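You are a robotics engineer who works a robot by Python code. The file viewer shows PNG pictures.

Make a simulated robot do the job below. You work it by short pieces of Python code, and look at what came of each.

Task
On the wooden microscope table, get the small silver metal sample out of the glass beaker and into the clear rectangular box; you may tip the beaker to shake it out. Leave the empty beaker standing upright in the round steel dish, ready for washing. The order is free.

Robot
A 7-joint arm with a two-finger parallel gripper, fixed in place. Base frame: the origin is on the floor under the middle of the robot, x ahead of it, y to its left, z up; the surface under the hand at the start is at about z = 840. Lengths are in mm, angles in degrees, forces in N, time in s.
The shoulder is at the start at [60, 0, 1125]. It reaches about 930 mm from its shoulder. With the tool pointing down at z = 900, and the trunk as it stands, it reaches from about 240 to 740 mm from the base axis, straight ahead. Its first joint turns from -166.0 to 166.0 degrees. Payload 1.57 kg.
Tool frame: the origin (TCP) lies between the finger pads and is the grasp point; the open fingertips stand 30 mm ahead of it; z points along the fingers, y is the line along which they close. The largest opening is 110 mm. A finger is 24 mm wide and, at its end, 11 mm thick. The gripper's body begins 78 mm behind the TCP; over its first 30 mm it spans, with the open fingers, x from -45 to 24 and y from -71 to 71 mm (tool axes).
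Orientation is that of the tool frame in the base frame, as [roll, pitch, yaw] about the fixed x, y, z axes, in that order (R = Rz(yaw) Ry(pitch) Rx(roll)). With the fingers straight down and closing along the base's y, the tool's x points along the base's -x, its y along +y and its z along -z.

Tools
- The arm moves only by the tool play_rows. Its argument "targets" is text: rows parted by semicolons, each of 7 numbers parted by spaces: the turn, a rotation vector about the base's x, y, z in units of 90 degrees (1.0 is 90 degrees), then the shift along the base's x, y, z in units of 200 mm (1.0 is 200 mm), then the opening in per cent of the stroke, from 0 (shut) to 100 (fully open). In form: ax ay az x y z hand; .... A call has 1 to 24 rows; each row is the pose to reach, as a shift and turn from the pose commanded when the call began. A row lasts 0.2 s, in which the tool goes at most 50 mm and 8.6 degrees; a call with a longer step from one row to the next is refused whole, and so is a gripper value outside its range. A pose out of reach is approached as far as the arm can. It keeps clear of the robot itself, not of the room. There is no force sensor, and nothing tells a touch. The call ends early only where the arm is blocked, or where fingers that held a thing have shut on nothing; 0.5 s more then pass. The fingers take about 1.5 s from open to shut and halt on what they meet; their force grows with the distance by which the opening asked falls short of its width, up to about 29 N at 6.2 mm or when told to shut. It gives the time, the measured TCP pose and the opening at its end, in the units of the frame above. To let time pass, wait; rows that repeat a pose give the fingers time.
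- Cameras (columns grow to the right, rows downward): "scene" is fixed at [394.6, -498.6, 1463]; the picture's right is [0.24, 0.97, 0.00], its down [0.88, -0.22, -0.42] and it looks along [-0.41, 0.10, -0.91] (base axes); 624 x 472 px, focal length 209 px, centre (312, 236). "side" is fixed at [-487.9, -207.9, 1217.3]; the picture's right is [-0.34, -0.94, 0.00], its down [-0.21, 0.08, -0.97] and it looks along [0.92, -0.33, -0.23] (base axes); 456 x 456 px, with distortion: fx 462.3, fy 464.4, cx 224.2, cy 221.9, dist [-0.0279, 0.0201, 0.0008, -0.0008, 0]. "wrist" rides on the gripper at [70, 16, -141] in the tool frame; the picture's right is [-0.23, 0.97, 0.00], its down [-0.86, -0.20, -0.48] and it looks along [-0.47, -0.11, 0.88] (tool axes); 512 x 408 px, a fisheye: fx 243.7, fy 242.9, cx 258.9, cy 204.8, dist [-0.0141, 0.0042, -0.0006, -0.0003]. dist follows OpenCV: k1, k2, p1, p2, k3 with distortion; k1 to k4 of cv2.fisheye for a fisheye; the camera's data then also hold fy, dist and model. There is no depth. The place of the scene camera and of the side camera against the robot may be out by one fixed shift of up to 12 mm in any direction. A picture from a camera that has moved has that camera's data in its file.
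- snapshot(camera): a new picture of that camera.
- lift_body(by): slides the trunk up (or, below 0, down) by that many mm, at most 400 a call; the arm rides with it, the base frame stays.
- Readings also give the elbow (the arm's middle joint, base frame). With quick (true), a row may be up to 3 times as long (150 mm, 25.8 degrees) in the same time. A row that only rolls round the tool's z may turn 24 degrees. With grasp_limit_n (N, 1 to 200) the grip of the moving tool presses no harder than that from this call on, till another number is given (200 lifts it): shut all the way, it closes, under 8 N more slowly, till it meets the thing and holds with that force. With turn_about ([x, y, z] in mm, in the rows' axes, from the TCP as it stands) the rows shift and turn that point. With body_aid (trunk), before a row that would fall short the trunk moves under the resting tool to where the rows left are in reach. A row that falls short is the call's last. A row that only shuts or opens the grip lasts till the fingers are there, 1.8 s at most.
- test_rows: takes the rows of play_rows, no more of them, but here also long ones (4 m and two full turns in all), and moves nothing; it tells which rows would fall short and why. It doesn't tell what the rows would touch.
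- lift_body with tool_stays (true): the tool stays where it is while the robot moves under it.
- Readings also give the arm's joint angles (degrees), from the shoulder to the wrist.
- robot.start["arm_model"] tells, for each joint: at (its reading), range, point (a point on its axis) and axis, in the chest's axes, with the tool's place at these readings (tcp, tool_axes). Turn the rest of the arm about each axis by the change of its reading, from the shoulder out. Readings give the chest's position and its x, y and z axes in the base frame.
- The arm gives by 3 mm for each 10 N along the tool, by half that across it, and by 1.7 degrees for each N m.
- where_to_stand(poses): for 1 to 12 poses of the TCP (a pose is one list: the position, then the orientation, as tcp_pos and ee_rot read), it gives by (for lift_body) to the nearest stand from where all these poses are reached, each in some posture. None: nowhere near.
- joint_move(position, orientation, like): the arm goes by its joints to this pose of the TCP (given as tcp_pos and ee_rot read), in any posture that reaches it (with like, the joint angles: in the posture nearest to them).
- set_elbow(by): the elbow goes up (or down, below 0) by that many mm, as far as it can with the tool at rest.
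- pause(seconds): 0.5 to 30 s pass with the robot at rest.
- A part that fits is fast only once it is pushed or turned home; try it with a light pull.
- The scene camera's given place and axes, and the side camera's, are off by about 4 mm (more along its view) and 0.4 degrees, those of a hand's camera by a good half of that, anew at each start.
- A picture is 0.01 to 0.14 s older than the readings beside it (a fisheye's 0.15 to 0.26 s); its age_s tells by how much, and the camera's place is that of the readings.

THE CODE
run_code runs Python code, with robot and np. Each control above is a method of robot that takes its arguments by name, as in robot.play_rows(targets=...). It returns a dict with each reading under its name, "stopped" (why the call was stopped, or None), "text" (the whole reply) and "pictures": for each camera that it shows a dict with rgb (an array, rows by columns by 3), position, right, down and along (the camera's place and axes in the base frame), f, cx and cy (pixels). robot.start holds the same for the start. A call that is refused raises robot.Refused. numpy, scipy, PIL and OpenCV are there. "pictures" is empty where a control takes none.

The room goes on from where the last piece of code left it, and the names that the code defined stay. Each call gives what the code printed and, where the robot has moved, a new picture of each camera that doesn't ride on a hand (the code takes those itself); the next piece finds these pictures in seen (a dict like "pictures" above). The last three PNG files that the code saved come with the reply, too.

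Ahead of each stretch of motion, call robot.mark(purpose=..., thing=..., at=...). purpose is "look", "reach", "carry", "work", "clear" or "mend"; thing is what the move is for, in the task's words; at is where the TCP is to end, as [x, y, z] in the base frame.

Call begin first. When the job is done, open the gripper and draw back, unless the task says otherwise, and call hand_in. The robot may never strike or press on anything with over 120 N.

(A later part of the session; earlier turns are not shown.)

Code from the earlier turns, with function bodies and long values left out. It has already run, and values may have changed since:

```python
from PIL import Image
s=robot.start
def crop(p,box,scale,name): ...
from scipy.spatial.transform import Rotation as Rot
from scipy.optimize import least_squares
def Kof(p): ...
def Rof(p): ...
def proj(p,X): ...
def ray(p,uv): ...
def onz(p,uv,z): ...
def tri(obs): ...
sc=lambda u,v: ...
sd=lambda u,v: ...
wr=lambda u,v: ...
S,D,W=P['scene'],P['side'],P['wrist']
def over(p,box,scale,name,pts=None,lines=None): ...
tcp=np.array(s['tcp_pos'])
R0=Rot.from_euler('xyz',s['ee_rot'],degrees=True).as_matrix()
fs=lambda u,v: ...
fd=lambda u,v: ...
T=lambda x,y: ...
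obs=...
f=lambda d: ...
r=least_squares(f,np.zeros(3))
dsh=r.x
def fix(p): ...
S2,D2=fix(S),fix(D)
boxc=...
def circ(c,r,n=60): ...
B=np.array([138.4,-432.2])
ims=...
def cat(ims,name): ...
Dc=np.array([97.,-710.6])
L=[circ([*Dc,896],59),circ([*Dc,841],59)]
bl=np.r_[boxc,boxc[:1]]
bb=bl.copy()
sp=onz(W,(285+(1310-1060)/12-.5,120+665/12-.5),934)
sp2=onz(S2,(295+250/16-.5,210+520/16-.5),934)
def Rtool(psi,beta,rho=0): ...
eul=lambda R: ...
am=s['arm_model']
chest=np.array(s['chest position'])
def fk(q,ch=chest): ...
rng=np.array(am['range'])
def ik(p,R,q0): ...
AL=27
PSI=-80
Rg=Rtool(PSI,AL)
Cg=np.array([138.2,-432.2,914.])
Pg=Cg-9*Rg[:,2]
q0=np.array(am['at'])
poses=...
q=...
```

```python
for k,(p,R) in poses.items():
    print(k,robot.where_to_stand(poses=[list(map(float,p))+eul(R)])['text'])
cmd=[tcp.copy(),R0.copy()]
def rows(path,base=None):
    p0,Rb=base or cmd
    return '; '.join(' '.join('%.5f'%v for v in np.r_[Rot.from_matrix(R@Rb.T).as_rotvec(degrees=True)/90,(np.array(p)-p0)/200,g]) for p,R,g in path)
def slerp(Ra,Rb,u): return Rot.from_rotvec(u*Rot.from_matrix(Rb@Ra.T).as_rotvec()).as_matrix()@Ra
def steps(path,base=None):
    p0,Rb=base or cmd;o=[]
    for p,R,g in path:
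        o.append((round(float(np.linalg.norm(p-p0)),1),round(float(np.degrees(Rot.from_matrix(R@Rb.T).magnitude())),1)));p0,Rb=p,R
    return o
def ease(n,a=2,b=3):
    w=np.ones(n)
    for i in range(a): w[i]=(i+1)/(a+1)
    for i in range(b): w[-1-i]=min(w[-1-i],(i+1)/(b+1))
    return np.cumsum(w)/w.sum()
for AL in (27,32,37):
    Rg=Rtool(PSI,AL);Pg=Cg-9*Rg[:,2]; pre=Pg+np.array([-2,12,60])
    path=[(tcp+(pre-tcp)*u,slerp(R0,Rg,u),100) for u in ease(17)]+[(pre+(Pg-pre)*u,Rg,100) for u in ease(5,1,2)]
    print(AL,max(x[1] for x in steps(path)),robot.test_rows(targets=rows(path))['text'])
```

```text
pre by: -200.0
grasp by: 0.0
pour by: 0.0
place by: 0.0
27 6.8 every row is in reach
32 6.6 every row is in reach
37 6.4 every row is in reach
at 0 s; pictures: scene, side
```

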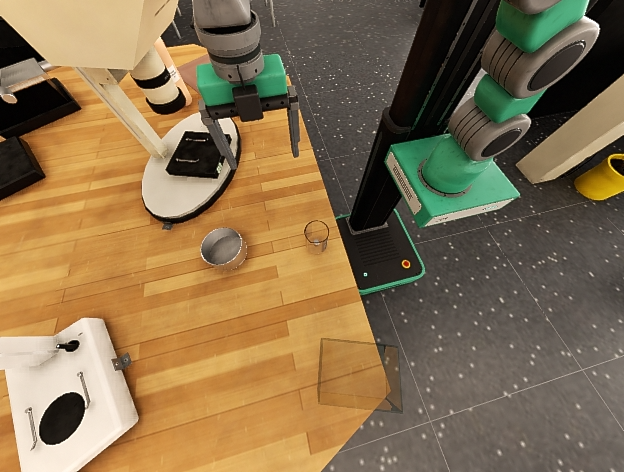

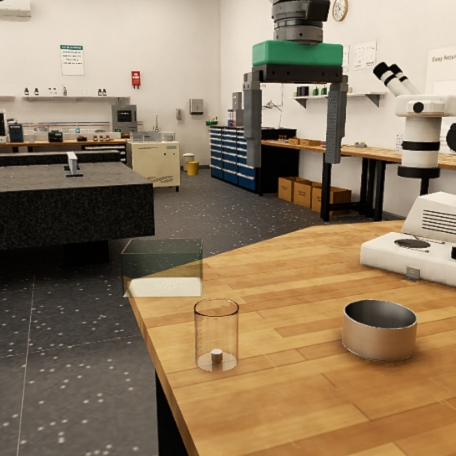

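```python
AL=30;Rg=Rtool(PSI,AL);Cg=np.array([138.2,-432.2,914.]);Pg=Cg-9*Rg[:,2]; pre=Pg+np.array([-1,4,55])
def bez(ps,u):
    ps=[np.array(p,float) for p in ps]
    while len(ps)>1: ps=[a+(b-a)*u for a,b in zip(ps,ps[1:])]
    return ps[0]
path=[(bez([tcp,pre+[0,-15,95],pre],u),Rtool(-90+(PSI+90)*u,90+(AL-90)*u,-90*(1-u)),100) for u in ease(16)]
print(steps(path)); t=robot.test_rows(targets=rows(path))['text'];print(t)
def play(path,**kw):
    r=robot.play_rows(targets=rows(path),**kw)
    cmd[0],cmd[1]=np.array(path[-1][0]),path[-1][1]
    print(r['text']); Rm=Rot.from_euler('xyz',r['ee_rot'],degrees=True).as_matrix()
    print('stopped',r['stopped'],'err',(np.array(r['tcp_pos'])-cmd[0]).round(1),Rot.from_matrix(Rm@cmd[1].T).as_rotvec(degrees=True).round(2))
    return r
def snap():
    g=lambda c:robot.snapshot(camera=c)['pictures'][c]
    return fix(g('scene')),fix(g('side')),g('wrist')
if 'every row' in t:
    robot.mark(purpose='reach',thing='glass beaker',at=Pg.round(1).tolist())
    r=play(path)
    S3,D3,W3=snap()
    L=[circ([*B,935],34.5),circ([*B,841],34)]
    over(W3,(0,0,512,408),2.5,'a.png',lines=L); over(D3,(60,160,330,400),4,'b.png',lines=L)
```

```text
[(8.0, 2.4), (15.6, 4.9), (22.7, 7.4), (21.8, 7.4), (20.9, 7.4), (20.1, 7.4), (19.3, 7.5), (18.5, 7.5), (17.7, 7.5), (17.0, 7.5), (16.3, 7.6), (15.7, 7.6), (15.2, 7.6), (11.0, 5.8), (7.2, 3.9), (3.6, 1.9)]
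every row is in reach
time_s: 3.8
tcp_pos: [135.3, -416.8, 973.5]
ee_rot: [-179.8, 59.8, 100.4]
grip_width: 109.9
joint angles: [79.7, -41.0, 57.3, 129.7, 0.1, -25.8, 0.0]
elbow: [54.9, 21.1, 1381.7]
joints allow a turn about the tool's z of: [170.0, -170.0]
trunk travel left (down, up): [-532.0, 58.0]
chest position: [0.2, -1.4, 1124.9]
chest axes: [[1.0, 0.0, 0.0], [0.0, 1.0, 0.0], [0.0, 0.0, 1.0]]
stopped None err [-0.5  3.7  0. ] [0.18 0.13 0.23]
at 4 s; pictures: scene, side, a.png, b.png
```

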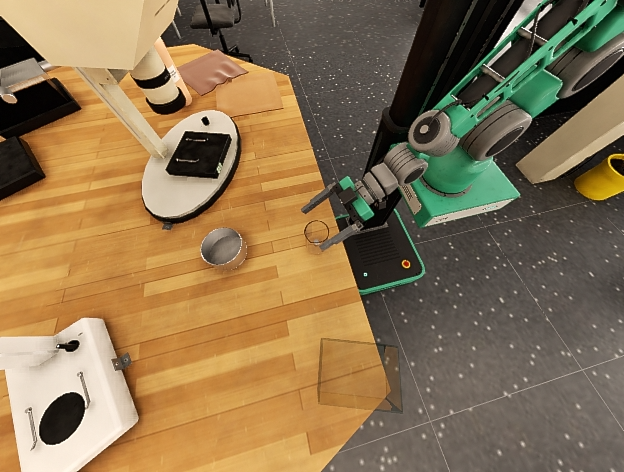

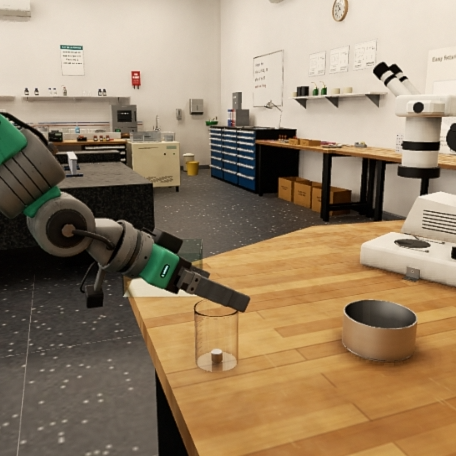

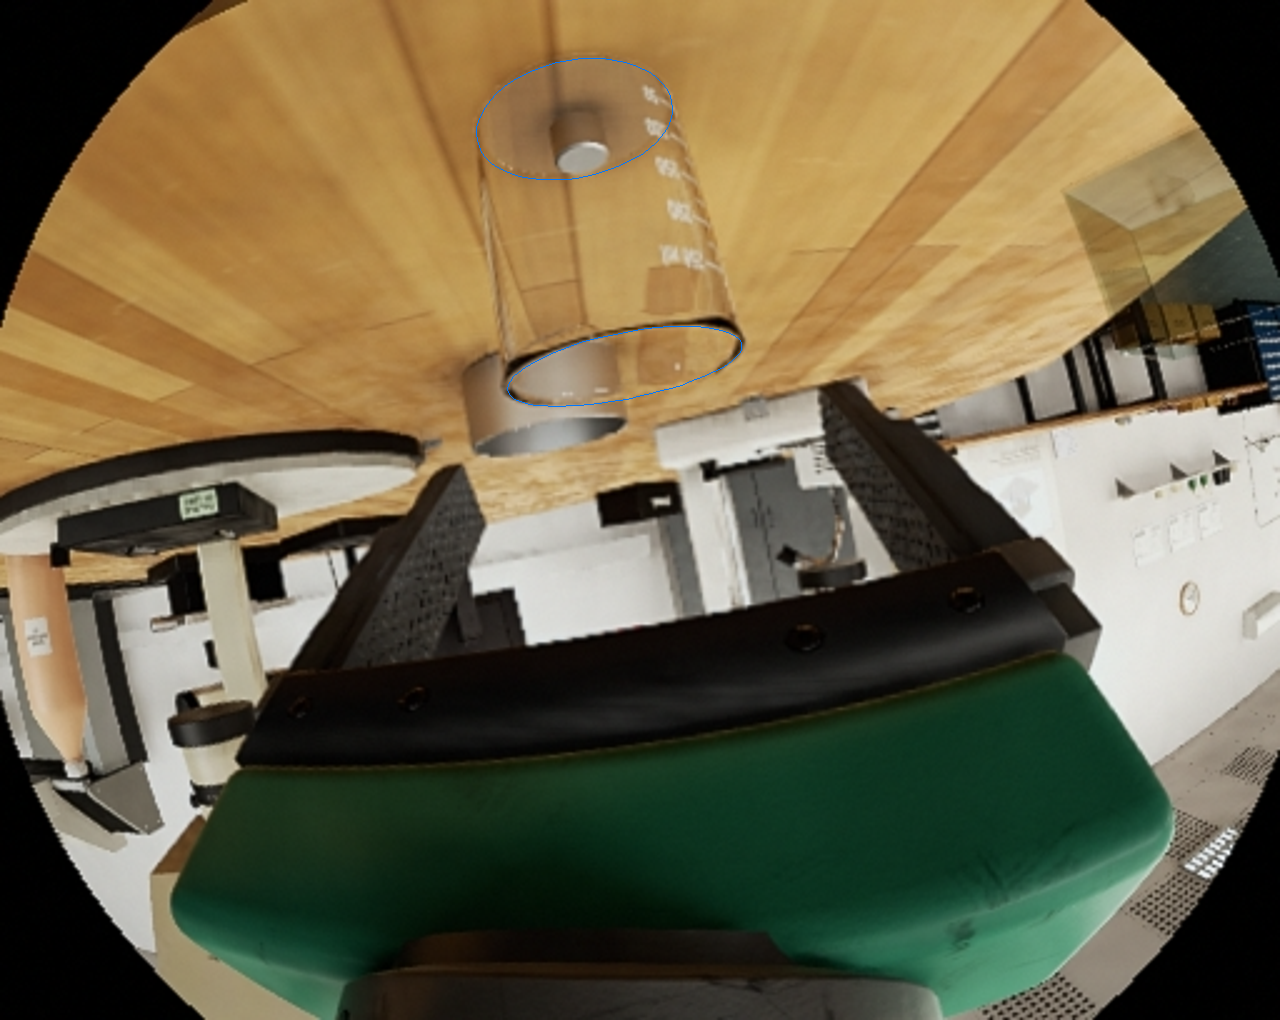

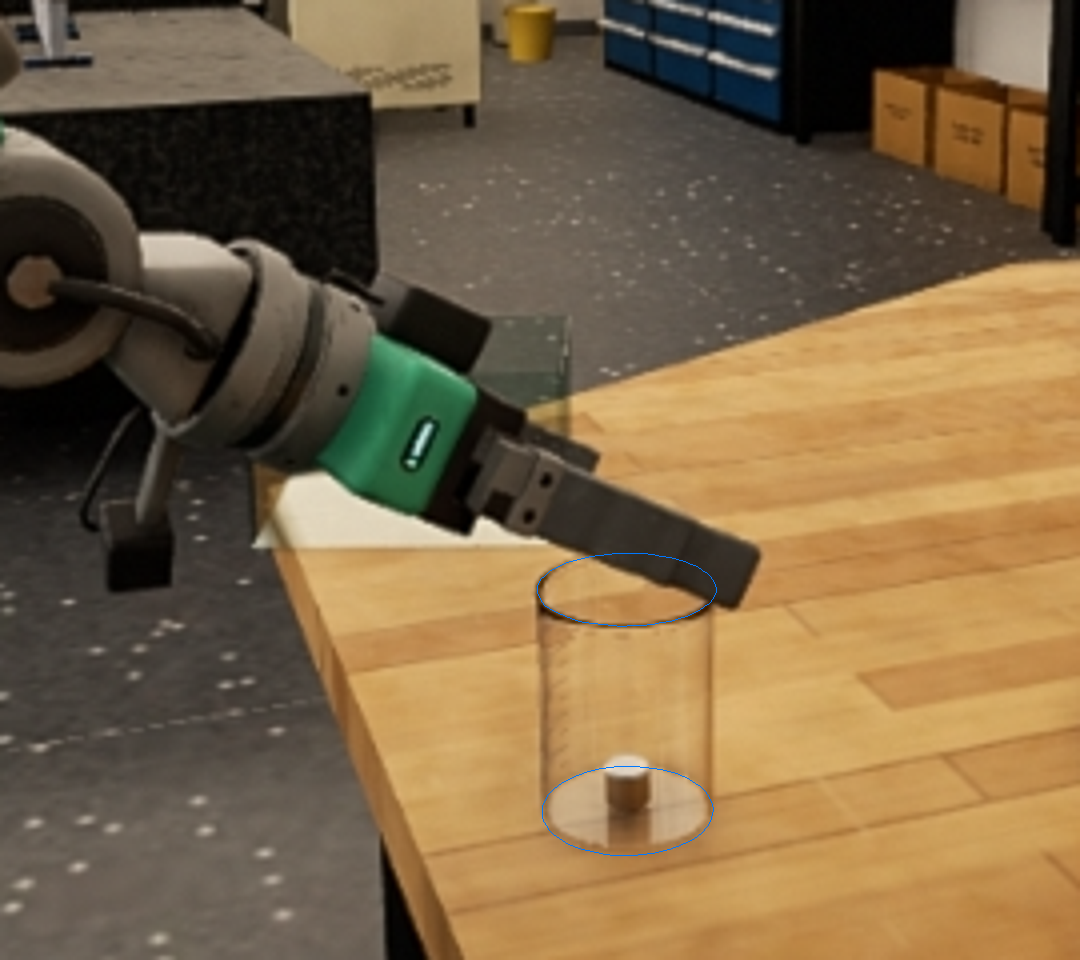

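```python
r=robot.snapshot(camera='wrist');print(r['text'])
goal=Pg+np.array([0.4,-2.5,-0.5])
robot.mark(purpose='reach',thing='glass beaker',at=Pg.round(1).tolist())
path=[(pre+(goal-pre)*u,Rg,g) for u,g in zip(ease(5,1,2),(100,96,92,86,82))]+[(goal,Rg,0)]
r=play(path,grasp_limit_n=18)
S4,D4,W4=snap()
over(W4,(0,0,512,408),2.5,'a.png',lines=L); over(D4,(60,200,330,400),4,'b.png',lines=L)
```

```text
taken
time_s: 6.2
tcp_pos: [137.0, -424.1, 919.4]
ee_rot: [-179.9, 60.0, 100.2]
grip_width: 69.5
joint angles: [79.5, -31.9, 67.1, 121.0, 0.4, -36.2, 0.4]
elbow: [67.1, -38.1, 1361.1]
joints allow a turn about the tool's z of: [170.0, -170.0]
trunk travel left (down, up): [-532.0, 58.0]
chest position: [0.2, -1.4, 1124.9]
chest axes: [[1.0, 0.0, 0.0], [0.0, 1.0, 0.0], [0.0, 0.0, 1.0]]
stopped None err [-0.2  2.9  1.4] [-0.01  0.05  0.11]
at 6 s; pictures: scene, side, a.png, b.png
```

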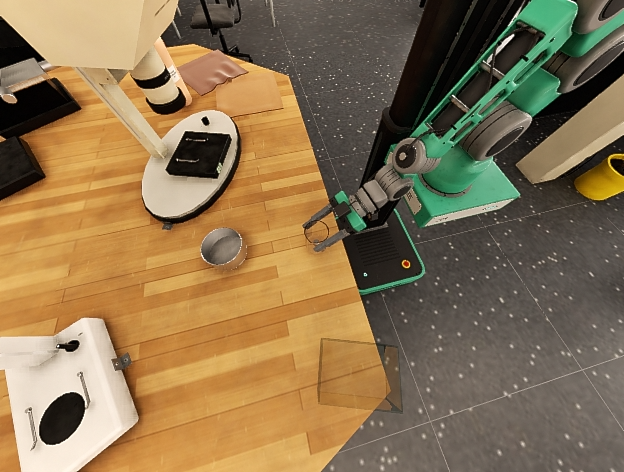

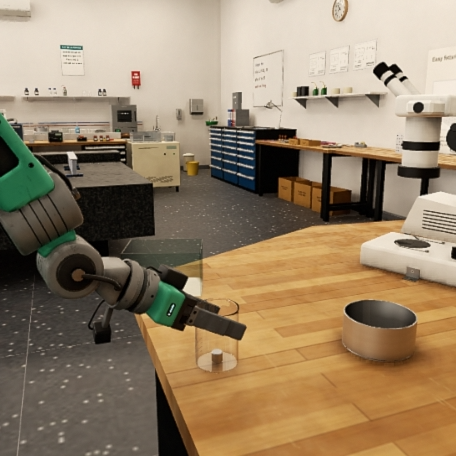

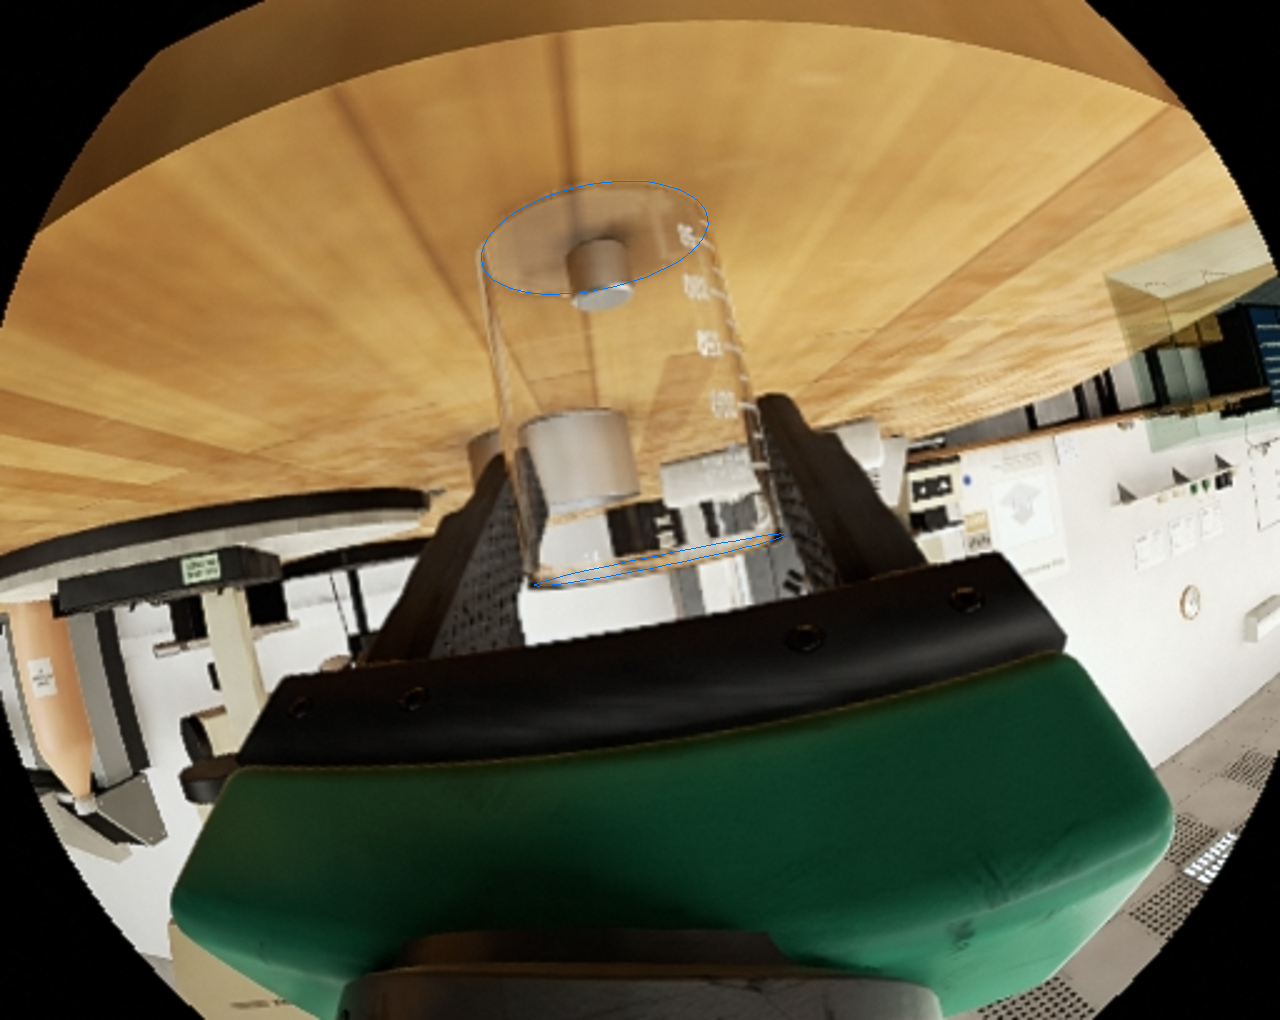

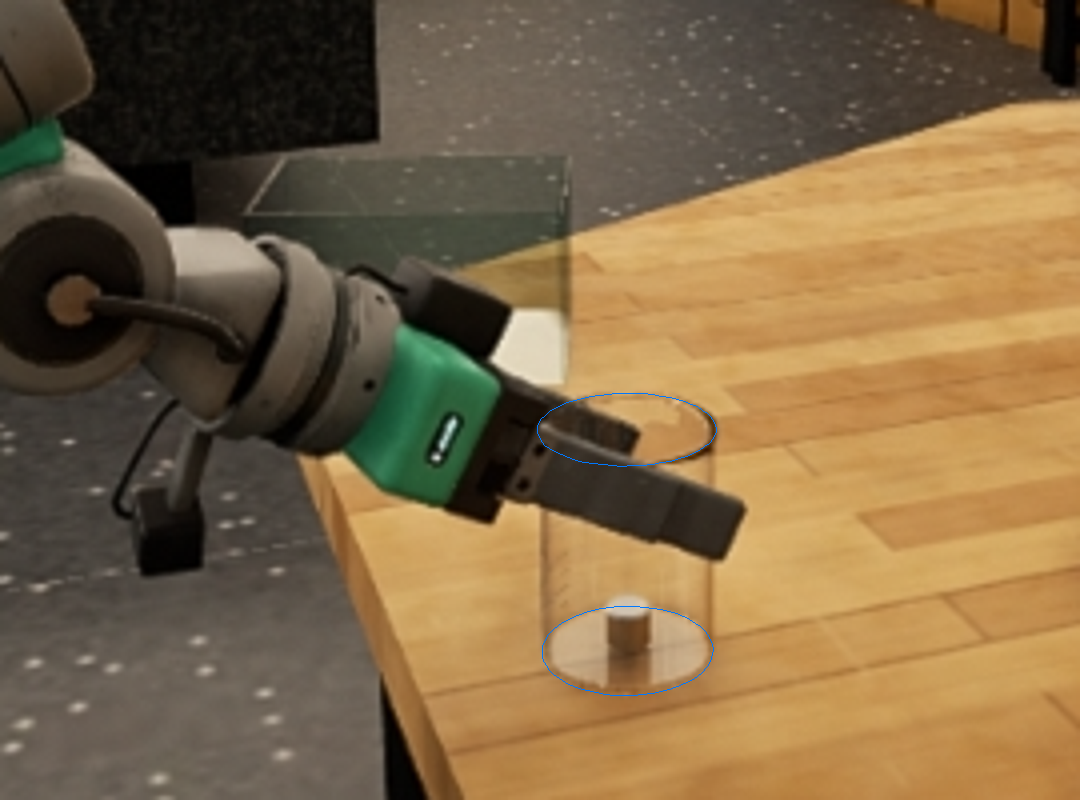

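```python
pm=np.array(r['tcp_pos']);Rm=Rot.from_euler('xyz',r['ee_rot'],degrees=True).as_matrix()
cmd[0]=cmd[0]+np.array([-0.3,3.0,1.0])
Pgrasp=pm.copy()
toT=lambda X:(np.atleast_2d(X)-pm)@Rm
rimT=toT(circ([*B,935],35.5));botT=toT(circ([*B,840],35));beakT=np.concatenate([toT(circ([*B,z],35,36)) for z in np.linspace(840,935,10)])
axT=Rm.T@np.array([0,0,1.]);baseT=toT([*B,840])[0]
def boxpts(lo,hi,st=8): 
    return np.array(np.meshgrid(*[np.linspace(a,b,max(2,int((b-a)/st)+1)) for a,b in zip(lo,hi)])).reshape(3,-1).T
handT=np.concatenate([boxpts((-12,35,-78),(12,51,30)),boxpts((-12,-51,-78),(12,-35,30)),boxpts((-45,-71,-135),(28,71,-78)),boxpts((-45,-45,-290),(45,45,-135)),boxpts((45,-10,-190),(100,42,-125))])
wall=np.concatenate([np.c_[np.linspace(bl[i,:2],bl[i+1,:2],45),np.full(45,z)] for i in range(4) for z in np.linspace(840,938,20)])
from scipy.spatial import cKDTree
wt=cKDTree(wall); bc=boxc.mean(0); lg=(boxc[1]-boxc[0]+boxc[2]-boxc[3]);lg[2]=0;lg/=np.linalg.norm(lg);sh=np.array([lg[1],-lg[0],0])
def check(path,base=None):
    for (p,R,g),st in zip(path,steps(path,base)):
        rim=rimT@R.T+p;lip=rim[rim[:,2].argmin()];a=R@axT
        print(p.round(0),st,'tilt %.0f hd %.0f'%(np.degrees(np.arccos(min(1,a[2]))),np.degrees(np.arctan2(a[1],a[0]))),'lip',np.round([(lip-bc)@lg,(lip-bc)@sh,lip[2]]),'clear beaker %.0f hand %.0f'%(wt.query(beakT@R.T+p)[0].min(),wt.query(handT@R.T+p)[0].min()),'low %.0f'%(beakT@R.T+p)[:,2].min())
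Rp=Rtool(-60,17,-148)
rim=rimT@Rp.T;lipo=rim[rim[:,2].argmin()]
Pp=bc-34*lg+2*sh-lipo;Pp[2]=948-lipo[2]
Pa=np.array([Pp[0]-12,Pp[1]-6,1040]);Ra=Rtool(-60,28,-50)
p0=cmd[0].copy()
sm=lambda x:(lambda t:t*t*(3-2*t))(np.clip(x,0,1))
carry=[]
for u in ease(16,2,2):
    carry.append((bez([p0,p0+[5,-12,110],Pa+[-150,-10,15],Pa],u),Rtool(PSI+20*sm(u),30-2*u,-50*np.clip((u-.42)/.58,0,1)**1.1),0))
check(carry)
print(robot.test_rows(targets=rows(carry))['text'])
pour=[(Pa+(Pp-Pa)*(1-(1-u)**1.5),Rtool(-60,28-11*u,-50-98*u),0) for u in ease(16,1,4)]
check(pour,[Pa,Ra])
print(robot.test_rows(targets=rows(carry[1::2]+pour))['text'])
```

```text
[ 138. -425.  927.] (7.8, 0.1) tilt 0 hd 146 lip [-111. -366.  942.] clear beaker 238 hand 217 low 847
[ 141. -427.  941.] (15.0, 0.3) tilt 0 hd 120 lip [ -99. -356.  957.] clear beaker 235 hand 214 low 862
[ 149. -430.  961.] (21.8, 0.8) tilt 0 hd 111 lip [ -94. -342.  977.] clear beaker 226 hand 205 low 882
[ 162. -434.  979.] (21.8, 1.3) tilt 0 hd 109 lip [ -91. -326.  994.] clear beaker 212 hand 195 low 899
[ 178. -438.  994.] (22.8, 1.6) tilt 1 hd 109 lip [ -90. -310. 1009.] clear beaker 195 hand 181 low 914
[ 198. -441. 1007.] (24.2, 1.9) tilt 1 hd 110 lip [ -87. -291. 1022.] clear beaker 174 hand 165 low 927
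[ 221. -445. 1018.] (25.8, 2.3) tilt 1 hd 85 lip [ -77. -255. 1033.] clear beaker 151 hand 147 low 938
[ 247. -449. 1026.] (27.4, 6.5) tilt 5 hd 33 lip [ -77. -196. 1039.] clear beaker 130 hand 129 low 944
[ 275. -452. 1033.] (29.0, 7.0) tilt 10 hd 31 lip [ -70. -166. 1043.] clear beaker 107 hand 110 low 949
[ 305. -455. 1038.] (30.3, 7.3) tilt 15 hd 33 lip [ -60. -139. 1044.] clear beaker 83 hand 91 low 953
[ 336. -457. 1042.] (31.4, 7.3) tilt 21 hd 36 lip [ -51. -108. 1044.] clear beaker 58 hand 74 low 955
[ 368. -458. 1044.] (32.2, 7.3) tilt 26 hd 38 lip [ -40.  -79. 1042.] clear beaker 35 hand 61 low 957
[ 400. -459. 1044.] (32.6, 7.2) tilt 32 hd 41 lip [ -28.  -51. 1038.] clear beaker 21 hand 58 low 957
[ 433. -459. 1043.] (32.8, 7.1) tilt 38 hd 43 lip [ -17.  -19. 1033.] clear beaker 21 hand 64 low 958
[ 455. -458. 1041.] (21.8, 4.6) tilt 41 hd 45 lip [-9.000e+00 -1.000e+00  1.028e+03] clear beaker 25 hand 71 low 957
[ 466. -457. 1040.] (10.8, 2.3) tilt 43 hd 45 lip [  -5.    8. 1026.] clear beaker 25 hand 71 low 957
every row is in reach
[ 466. -457. 1037.] (2.8, 3.7) tilt 47 hd 46 lip [  -4.    7. 1021.] clear beaker 23 hand 69 low 956
[ 468. -456. 1032.] (5.4, 7.3) tilt 53 hd 49 lip [  -4.    5. 1012.] clear beaker 19 hand 62 low 955
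[ 469. -456. 1027.] (5.2, 7.3) tilt 59 hd 51 lip [  -5.    7. 1003.] clear beaker 17 hand 55 low 955
[ 470. -455. 1022.] (4.9, 7.3) tilt 66 hd 53 lip [ -6.   5. 994.] clear beaker 18 hand 48 low 956
[ 471. -454. 1018.] (4.7, 7.3) tilt 72 hd 56 lip [ -7.   2. 987.] clear beaker 21 hand 43 low 958
[ 472. -454. 1014.] (4.4, 7.3) tilt 78 hd 58 lip [ -9.   3. 979.] clear beaker 25 hand 38 low 961
[ 473. -453. 1010.] (4.2, 7.3) tilt 85 hd 60 lip [-11.   1. 973.] clear beaker 28 hand 32 low 964
[ 474. -453. 1006.] (3.9, 7.3) tilt 91 hd 63 lip [-15.   2. 967.] clear beaker 30 hand 25 low 967
[ 475. -452. 1002.] (3.6, 7.3) tilt 97 hd 66 lip [-17.  -0. 961.] clear beaker 32 hand 22 low 962
[ 476. -452.  999.] (3.2, 7.3) tilt 103 hd 69 lip [-21.   1. 957.] clear beaker 34 hand 24 low 958
[ 476. -452.  997.] (2.8, 7.3) tilt 108 hd 73 lip [-24.  -2. 953.] clear beaker 35 hand 24 low 954
[ 477. -451.  994.] (2.4, 7.3) tilt 114 hd 77 lip [-28.  -0. 951.] clear beaker 36 hand 23 low 951
[ 477. -451.  993.] (1.5, 5.8) tilt 118 hd 80 lip [-30.   1. 949.] clear beaker 36 hand 23 low 950
[ 478. -451.  992.] (0.9, 4.4) tilt 121 hd 83 lip [-32.  -0. 948.] clear beaker 37 hand 23 low 949
[ 478. -451.  992.] (0.4, 2.9) tilt 123 hd 85 lip [-33.   3. 948.] clear beaker 38 hand 23 low 948
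[ 478. -451.  992.] (0.1, 1.5) tilt 124 hd 86 lip [-34.   2. 948.] clear beaker 38 hand 23 low 948
every row is in reach
at 6 s; pictures: scene, side
```

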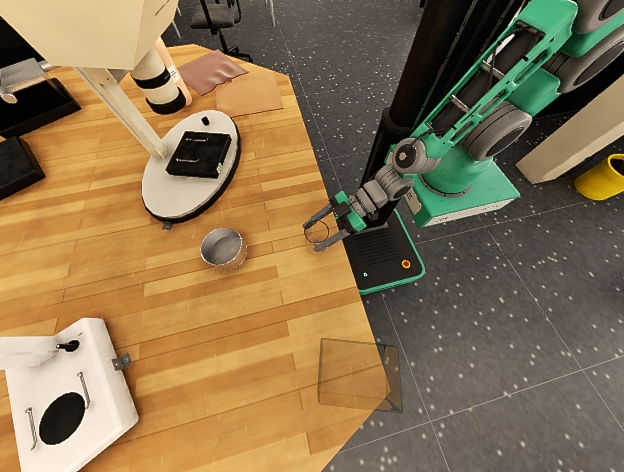

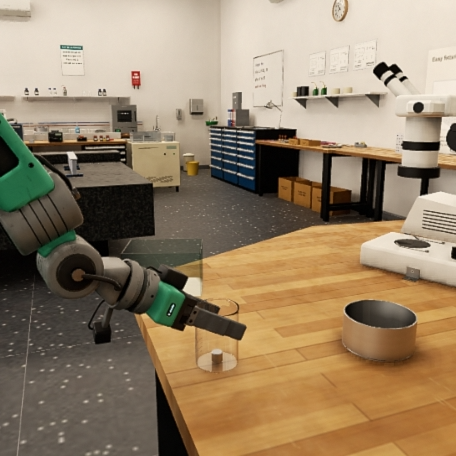

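```python
robot.mark(purpose='carry',thing='glass beaker with the metal sample, to the clear box',at=Pa.round(1).tolist())
r=play(carry)
def show(r,sbox,dbox,k=4):
    S_,D_,W_=snap()
    p=np.array(r['tcp_pos']);R=Rot.from_euler('xyz',r['ee_rot'],degrees=True).as_matrix()
    L=[rimT@R.T+p,botT@R.T+p]
    den=lambda b:np.concatenate([np.linspace(b[i],b[i+1],12) for i in range(4)])
    over(W_,(0,0,512,408),2.5,'a.png',lines=L+[den(bl)]); over(D_,dbox,k,'b.png',lines=L+[bl]); over(S_,sbox,k+1,'c.png',lines=L+[bl])
    return S_,D_,W_
S5,D5,W5=show(r,(270,290,450,440),(60,130,290,320))
```

```text
time_s: 8.4
tcp_pos: [233.5, -448.3, 1022.0]
ee_rot: [-175.0, 60.7, 114.4]
grip_width: 46.9
joint angles: [65.7, -35.7, 53.7, 119.9, 5.1, -18.5, 1.5]
elbow: [59.3, 7.6, 1389.8]
joints allow a turn about the tool's z of: [170.0, -170.0]
trunk travel left (down, up): [-532.0, 58.0]
chest position: [0.2, -1.4, 1124.9]
chest axes: [[1.0, 0.0, 0.0], [0.0, 1.0, 0.0], [0.0, 0.0, 1.0]]
stopped in row 8: the held thing left the tool; the commanded pose is now the measured one
stopped stopped in row 8: the held thing left the tool; the commanded pose is now the measured one err [-232.1    8.8  -18. ] [ 18.24 -37.61 -33.41]
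at 10 s; pictures: scene, side, a.png, b.png, c.png
```

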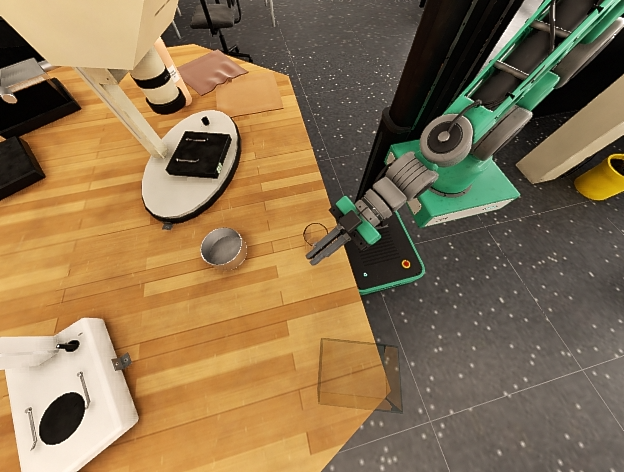

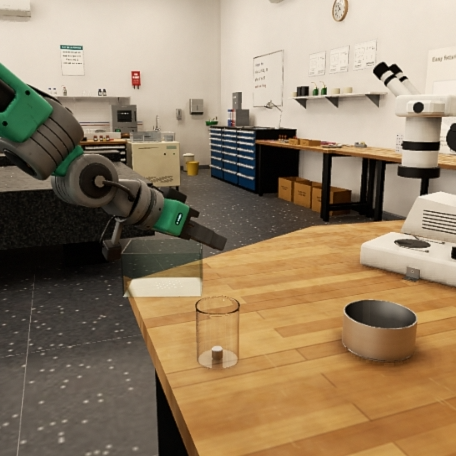

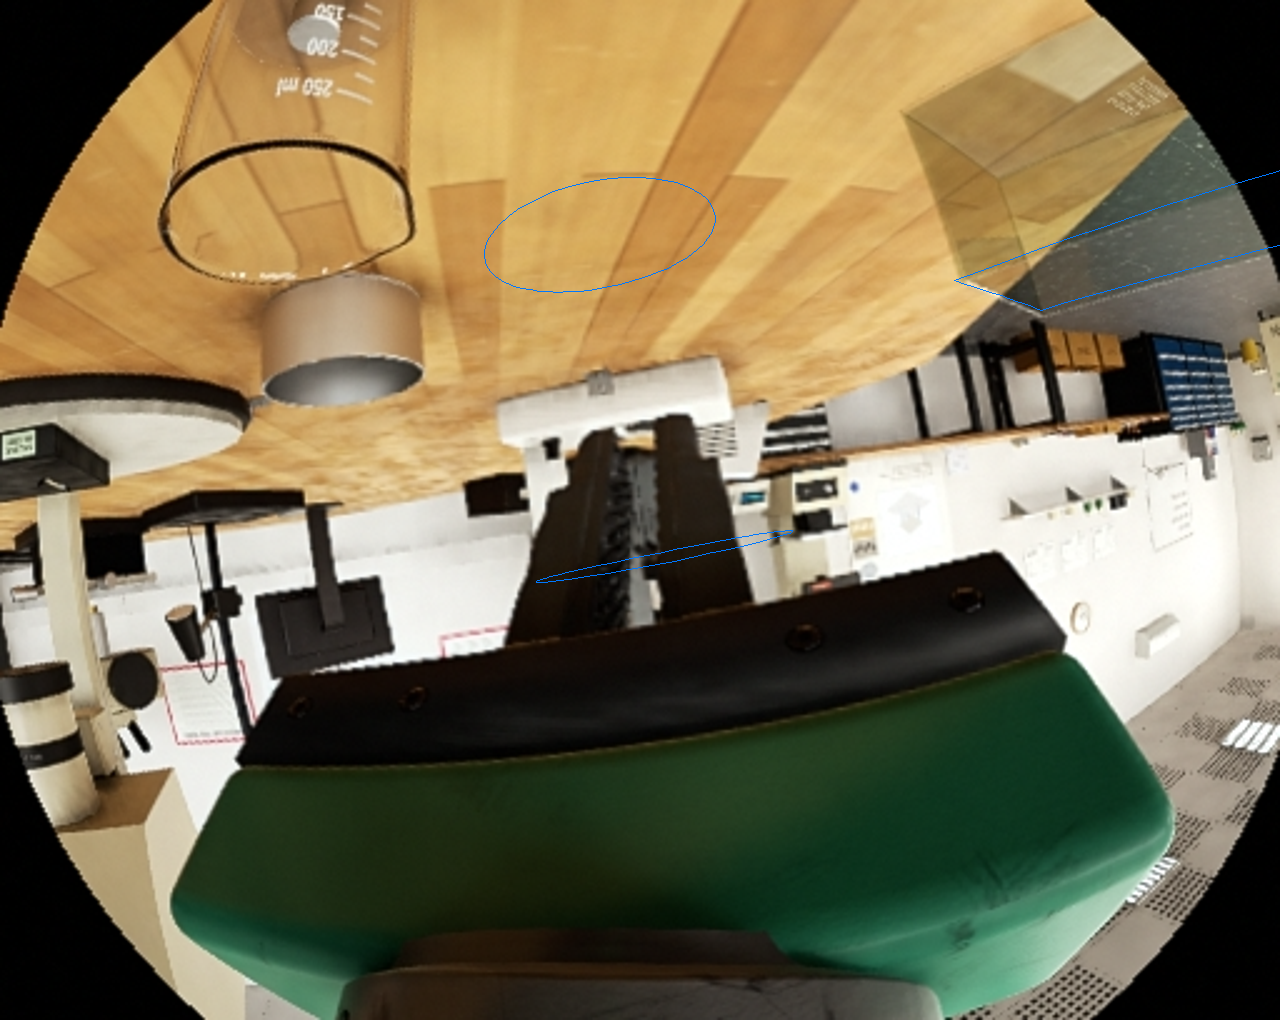

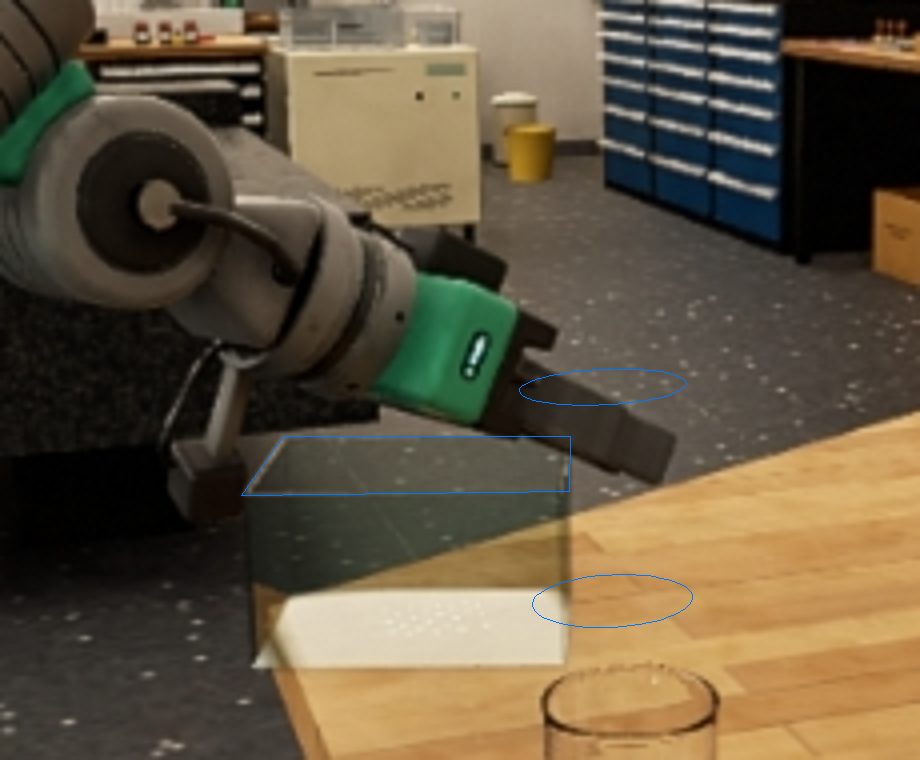

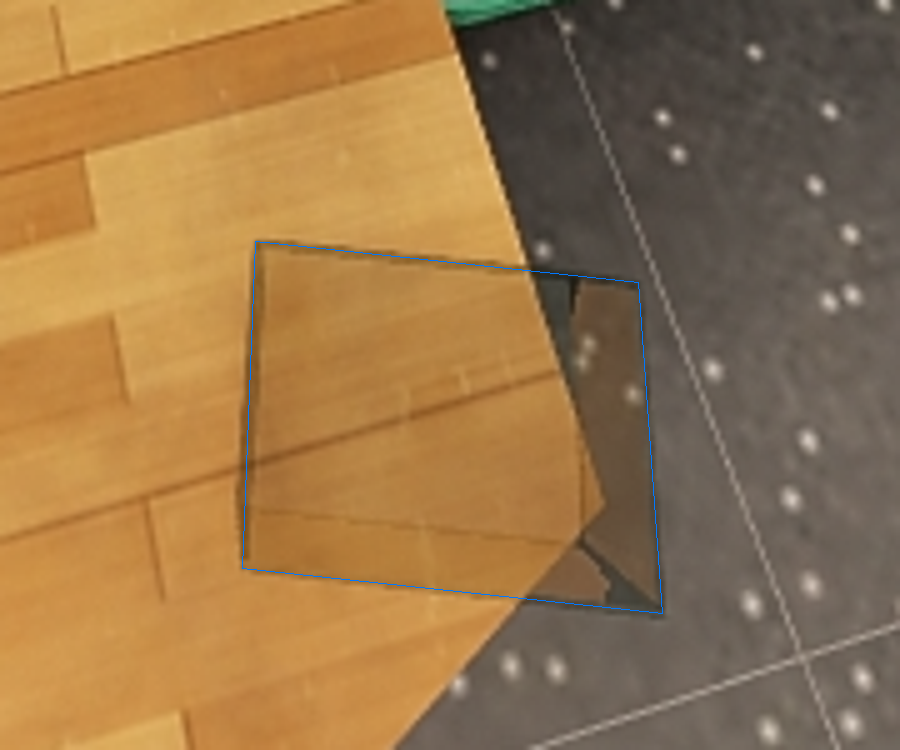

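```python
cmd=[np.array(r['tcp_pos']),Rot.from_euler('xyz',r['ee_rot'],degrees=True).as_matrix()]
rr=robot.snapshot(camera='wrist');print({k:v for k,v in rr.items() if k!='pictures'})
S5,D5,W5=snap()
w=lambda u,v:(u/2.5-.5,v/2.5-.5)
pts=[w(*a) for a in[(165,210),(185,172),(230,150),(290,143),(350,152),(392,175),(411,212),(175,250),(205,272),(255,281)]]
X=np.array([onz(W5,a,934.5) for a in pts])
fit=least_squares(lambda c:np.linalg.norm(X[:,:2]-c[:2],axis=1)-c[2],[143,-435,34]);print(fit.x,fit.fun.round(1))
B2=fit.x[:2]
L2=[circ([*B2,935],35),circ([*B2,840],35)]
cat([over(S5,(295,210,340,270),12,None,lines=L2),over(D5,(185,290,250,380),8,None,lines=L2),over(W5,(50,0,180,130),6,None,lines=L2)],'a.png')
fp=np.array([pm+Rm@np.array([x,y,z]) for x in(-12,12) for y in(-34.75,34.75) for z in (30,9,-20)])
over(W4,(160,60,360,270),6,'b.png',pts=fp,lines=[circ([*B,z],35) for z in(840,900,935)])
crop(W5,(0,0,512,408),2,'c.png')
```

```text
{'stopped': None, 'text': 'taken', 'taken': ''}
[ 143.64019996 -436.99601163   35.50734523] [-1.   1.2  0.9 -0.2 -0.5 -0.5  0.3 -1.1  0.5  0.4]
at 10 s; pictures: a.png, b.png, c.png
```

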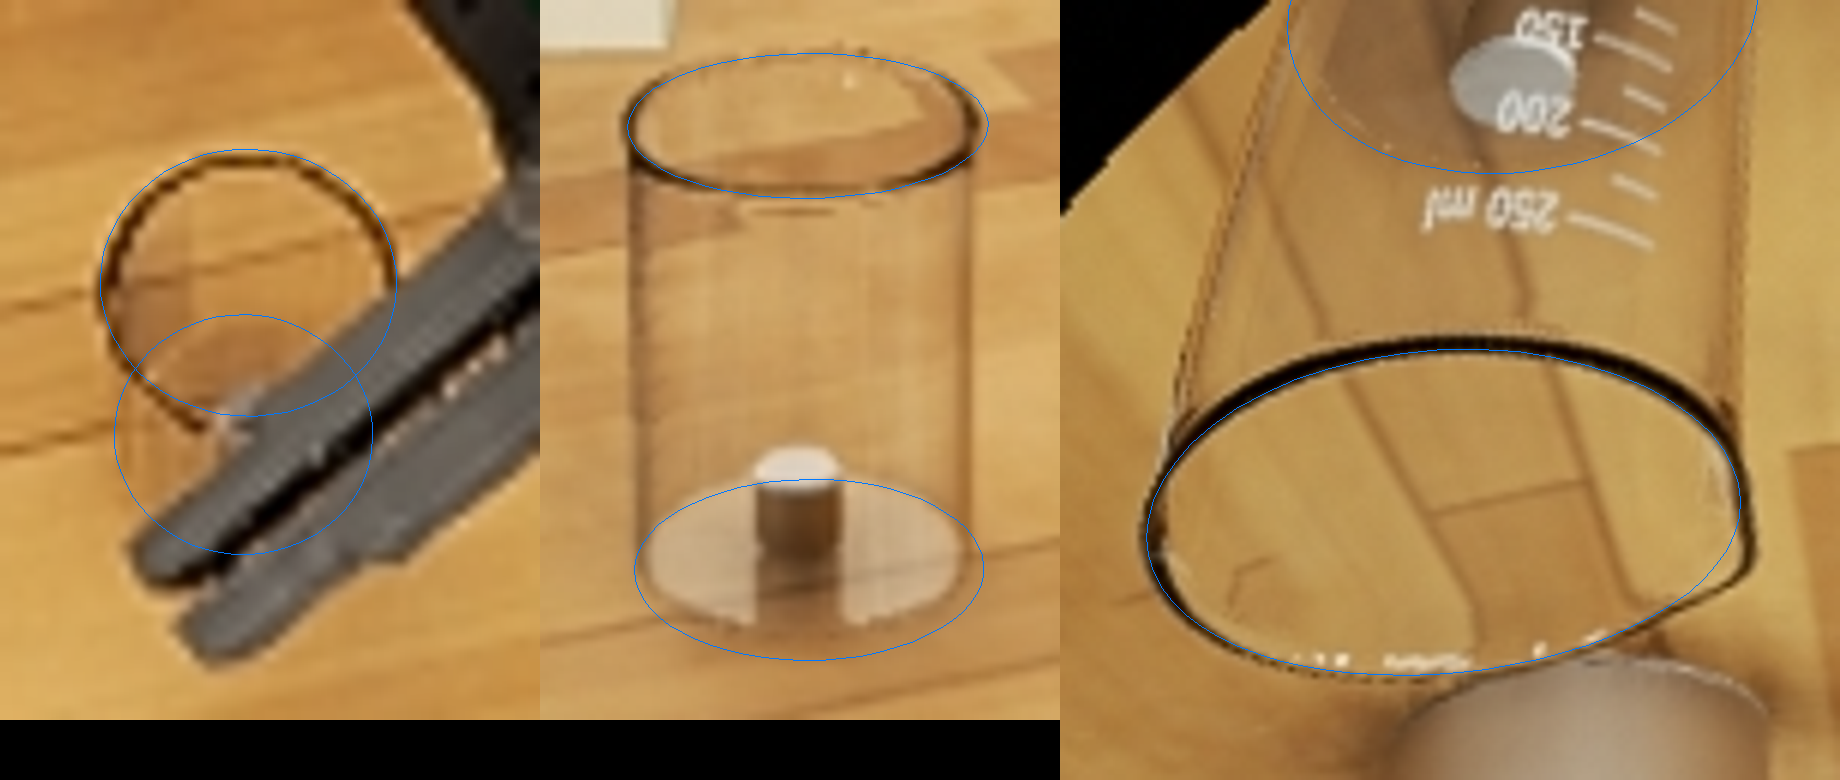

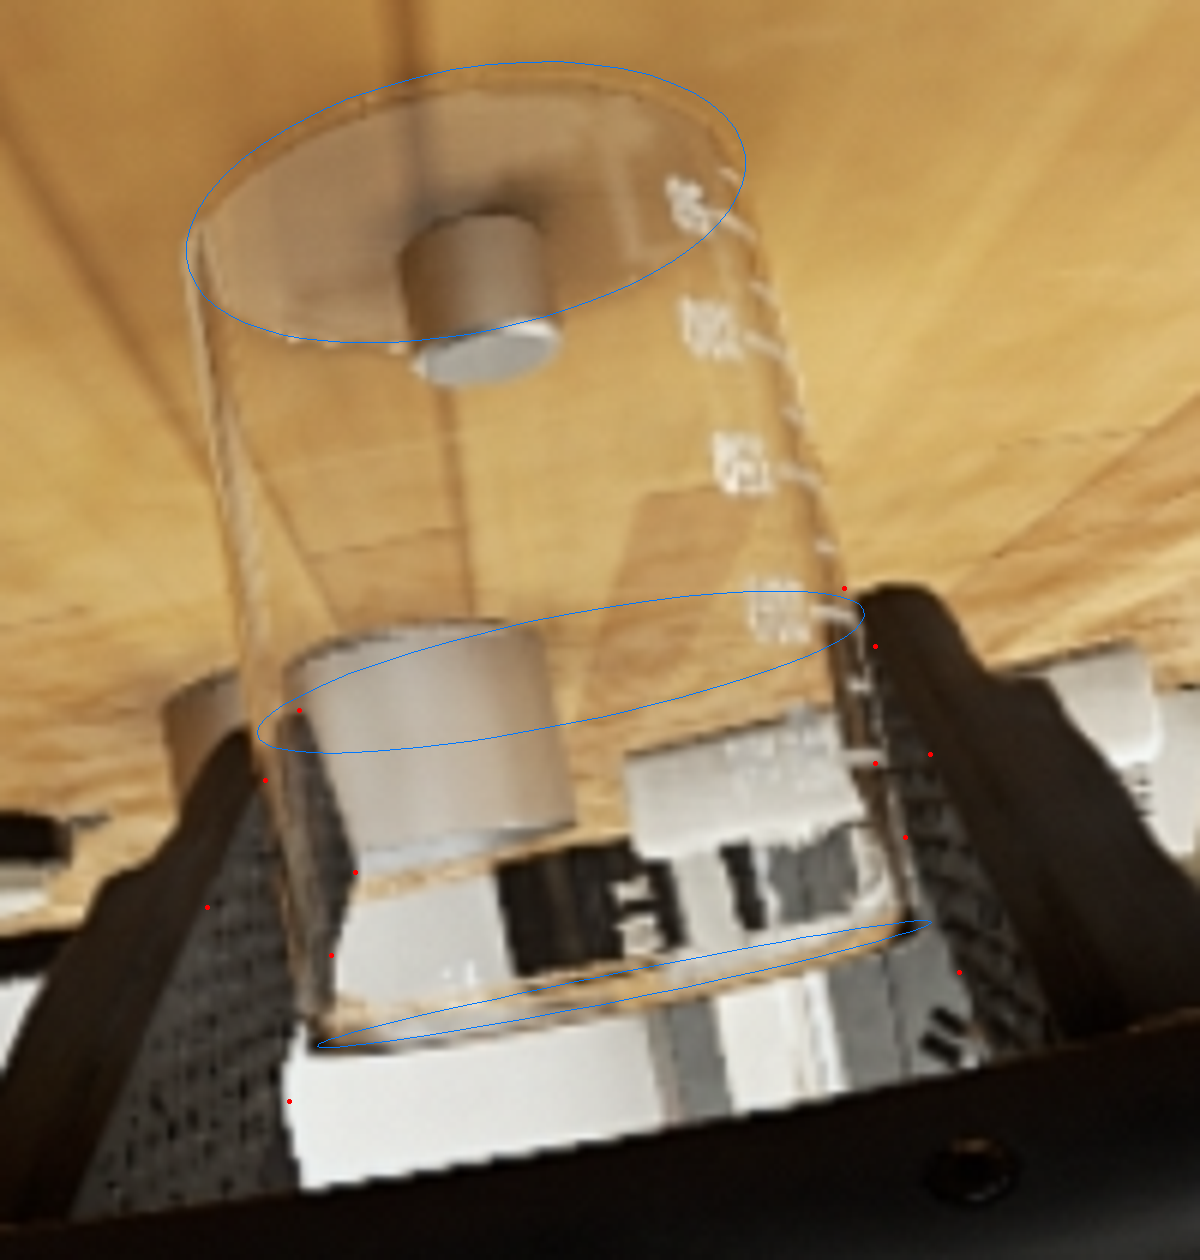

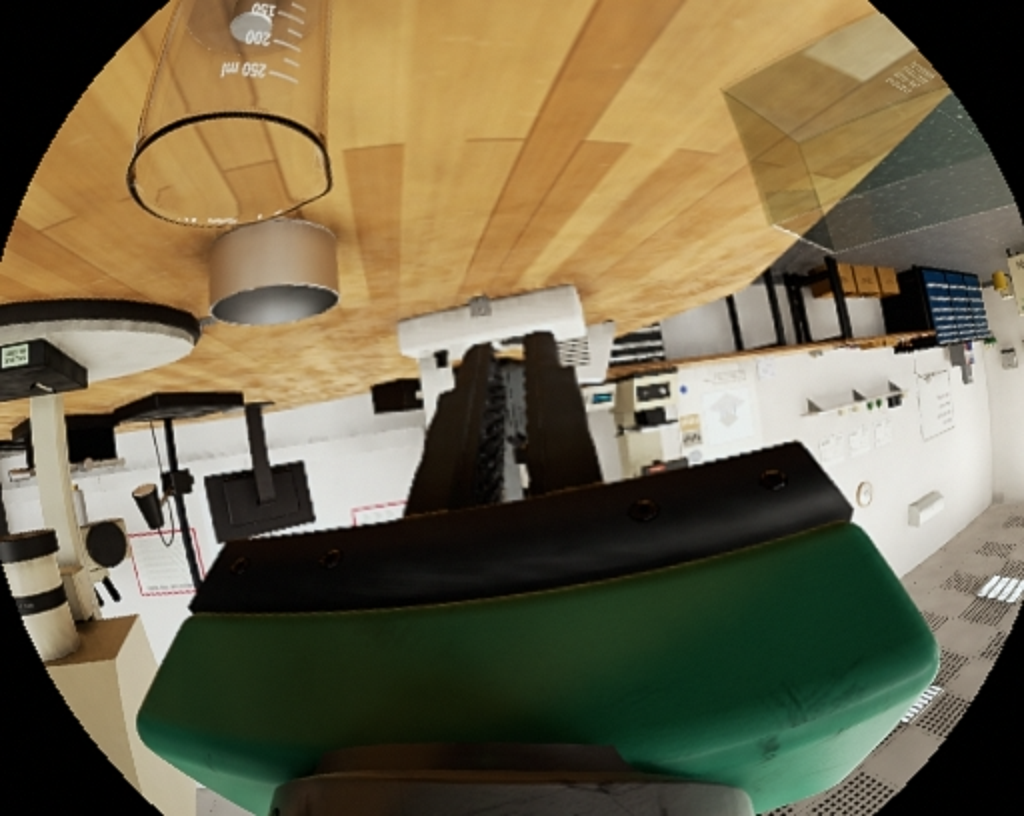

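```python
B=np.array([144.7,-436.8]);Cg=np.array([*B,911.]);Pg=Cg-9*Rg[:,2];pre=Pg+np.array([0,0,58])
p0,Rs=cmd[0].copy(),cmd[1].copy()
path=[(bez([p0,pre+[10,0,40],pre],u),slerp(Rs,Rg,u),100) for u in ease(9,2,0)]
path+=[(pre+(Pg-pre)*u,Rg,g) for u,g in zip(ease(5,0,2),(100,100,100,100,90))]+[(Pg,Rg,0)]*3
t=robot.test_rows(targets=rows(path))['text'];print(t,steps(path))
if 'every row' in t:
    robot.mark(purpose='mend',thing='glass beaker',at=Pg.round(1).tolist())
    r=play(path,grasp_limit_n=200)
    S6,D6,W6=snap()
    L=[circ([*B,935],35),circ([*B,840],35)]
    over(W6,(130,40,390,290),4,'a.png',lines=L); over(D6,(120,240,300,400),5,'b.png',lines=L)
```

```text
every row is in reach [(6.8, 0.4), (12.9, 0.9), (17.6, 1.3), (15.6, 1.3), (13.8, 1.3), (12.3, 1.3), (11.1, 1.3), (10.3, 1.3), (10.2, 1.3), (14.5, 0.0), (14.5, 0.0), (14.5, 0.0), (9.7, 0.0), (4.8, 0.0), (0.0, 0.0), (0.0, 0.0), (0.0, 0.0)]
time_s: 14.1
tcp_pos: [142.5, -428.8, 914.1]
ee_rot: [-179.8, 59.8, 100.2]
grip_width: 68.6
joint angles: [77.6, -29.2, 66.5, 119.8, 2.6, -36.9, 2.7]
elbow: [69.0, -44.2, 1365.9]
joints allow a turn about the tool's z of: [170.0, -170.0]
trunk travel left (down, up): [-532.0, 58.0]
chest position: [0.2, -1.3, 1124.9]
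chest axes: [[1.0, 0.0, 0.0], [0.0, 1.0, -0.0001], [0.0, 0.0001, 1.0]]
stopped None err [-0.8  0.3 -1.4] [0.18 0.13 0.03]
at 14 s; pictures: scene, side, a.png, b.png
```

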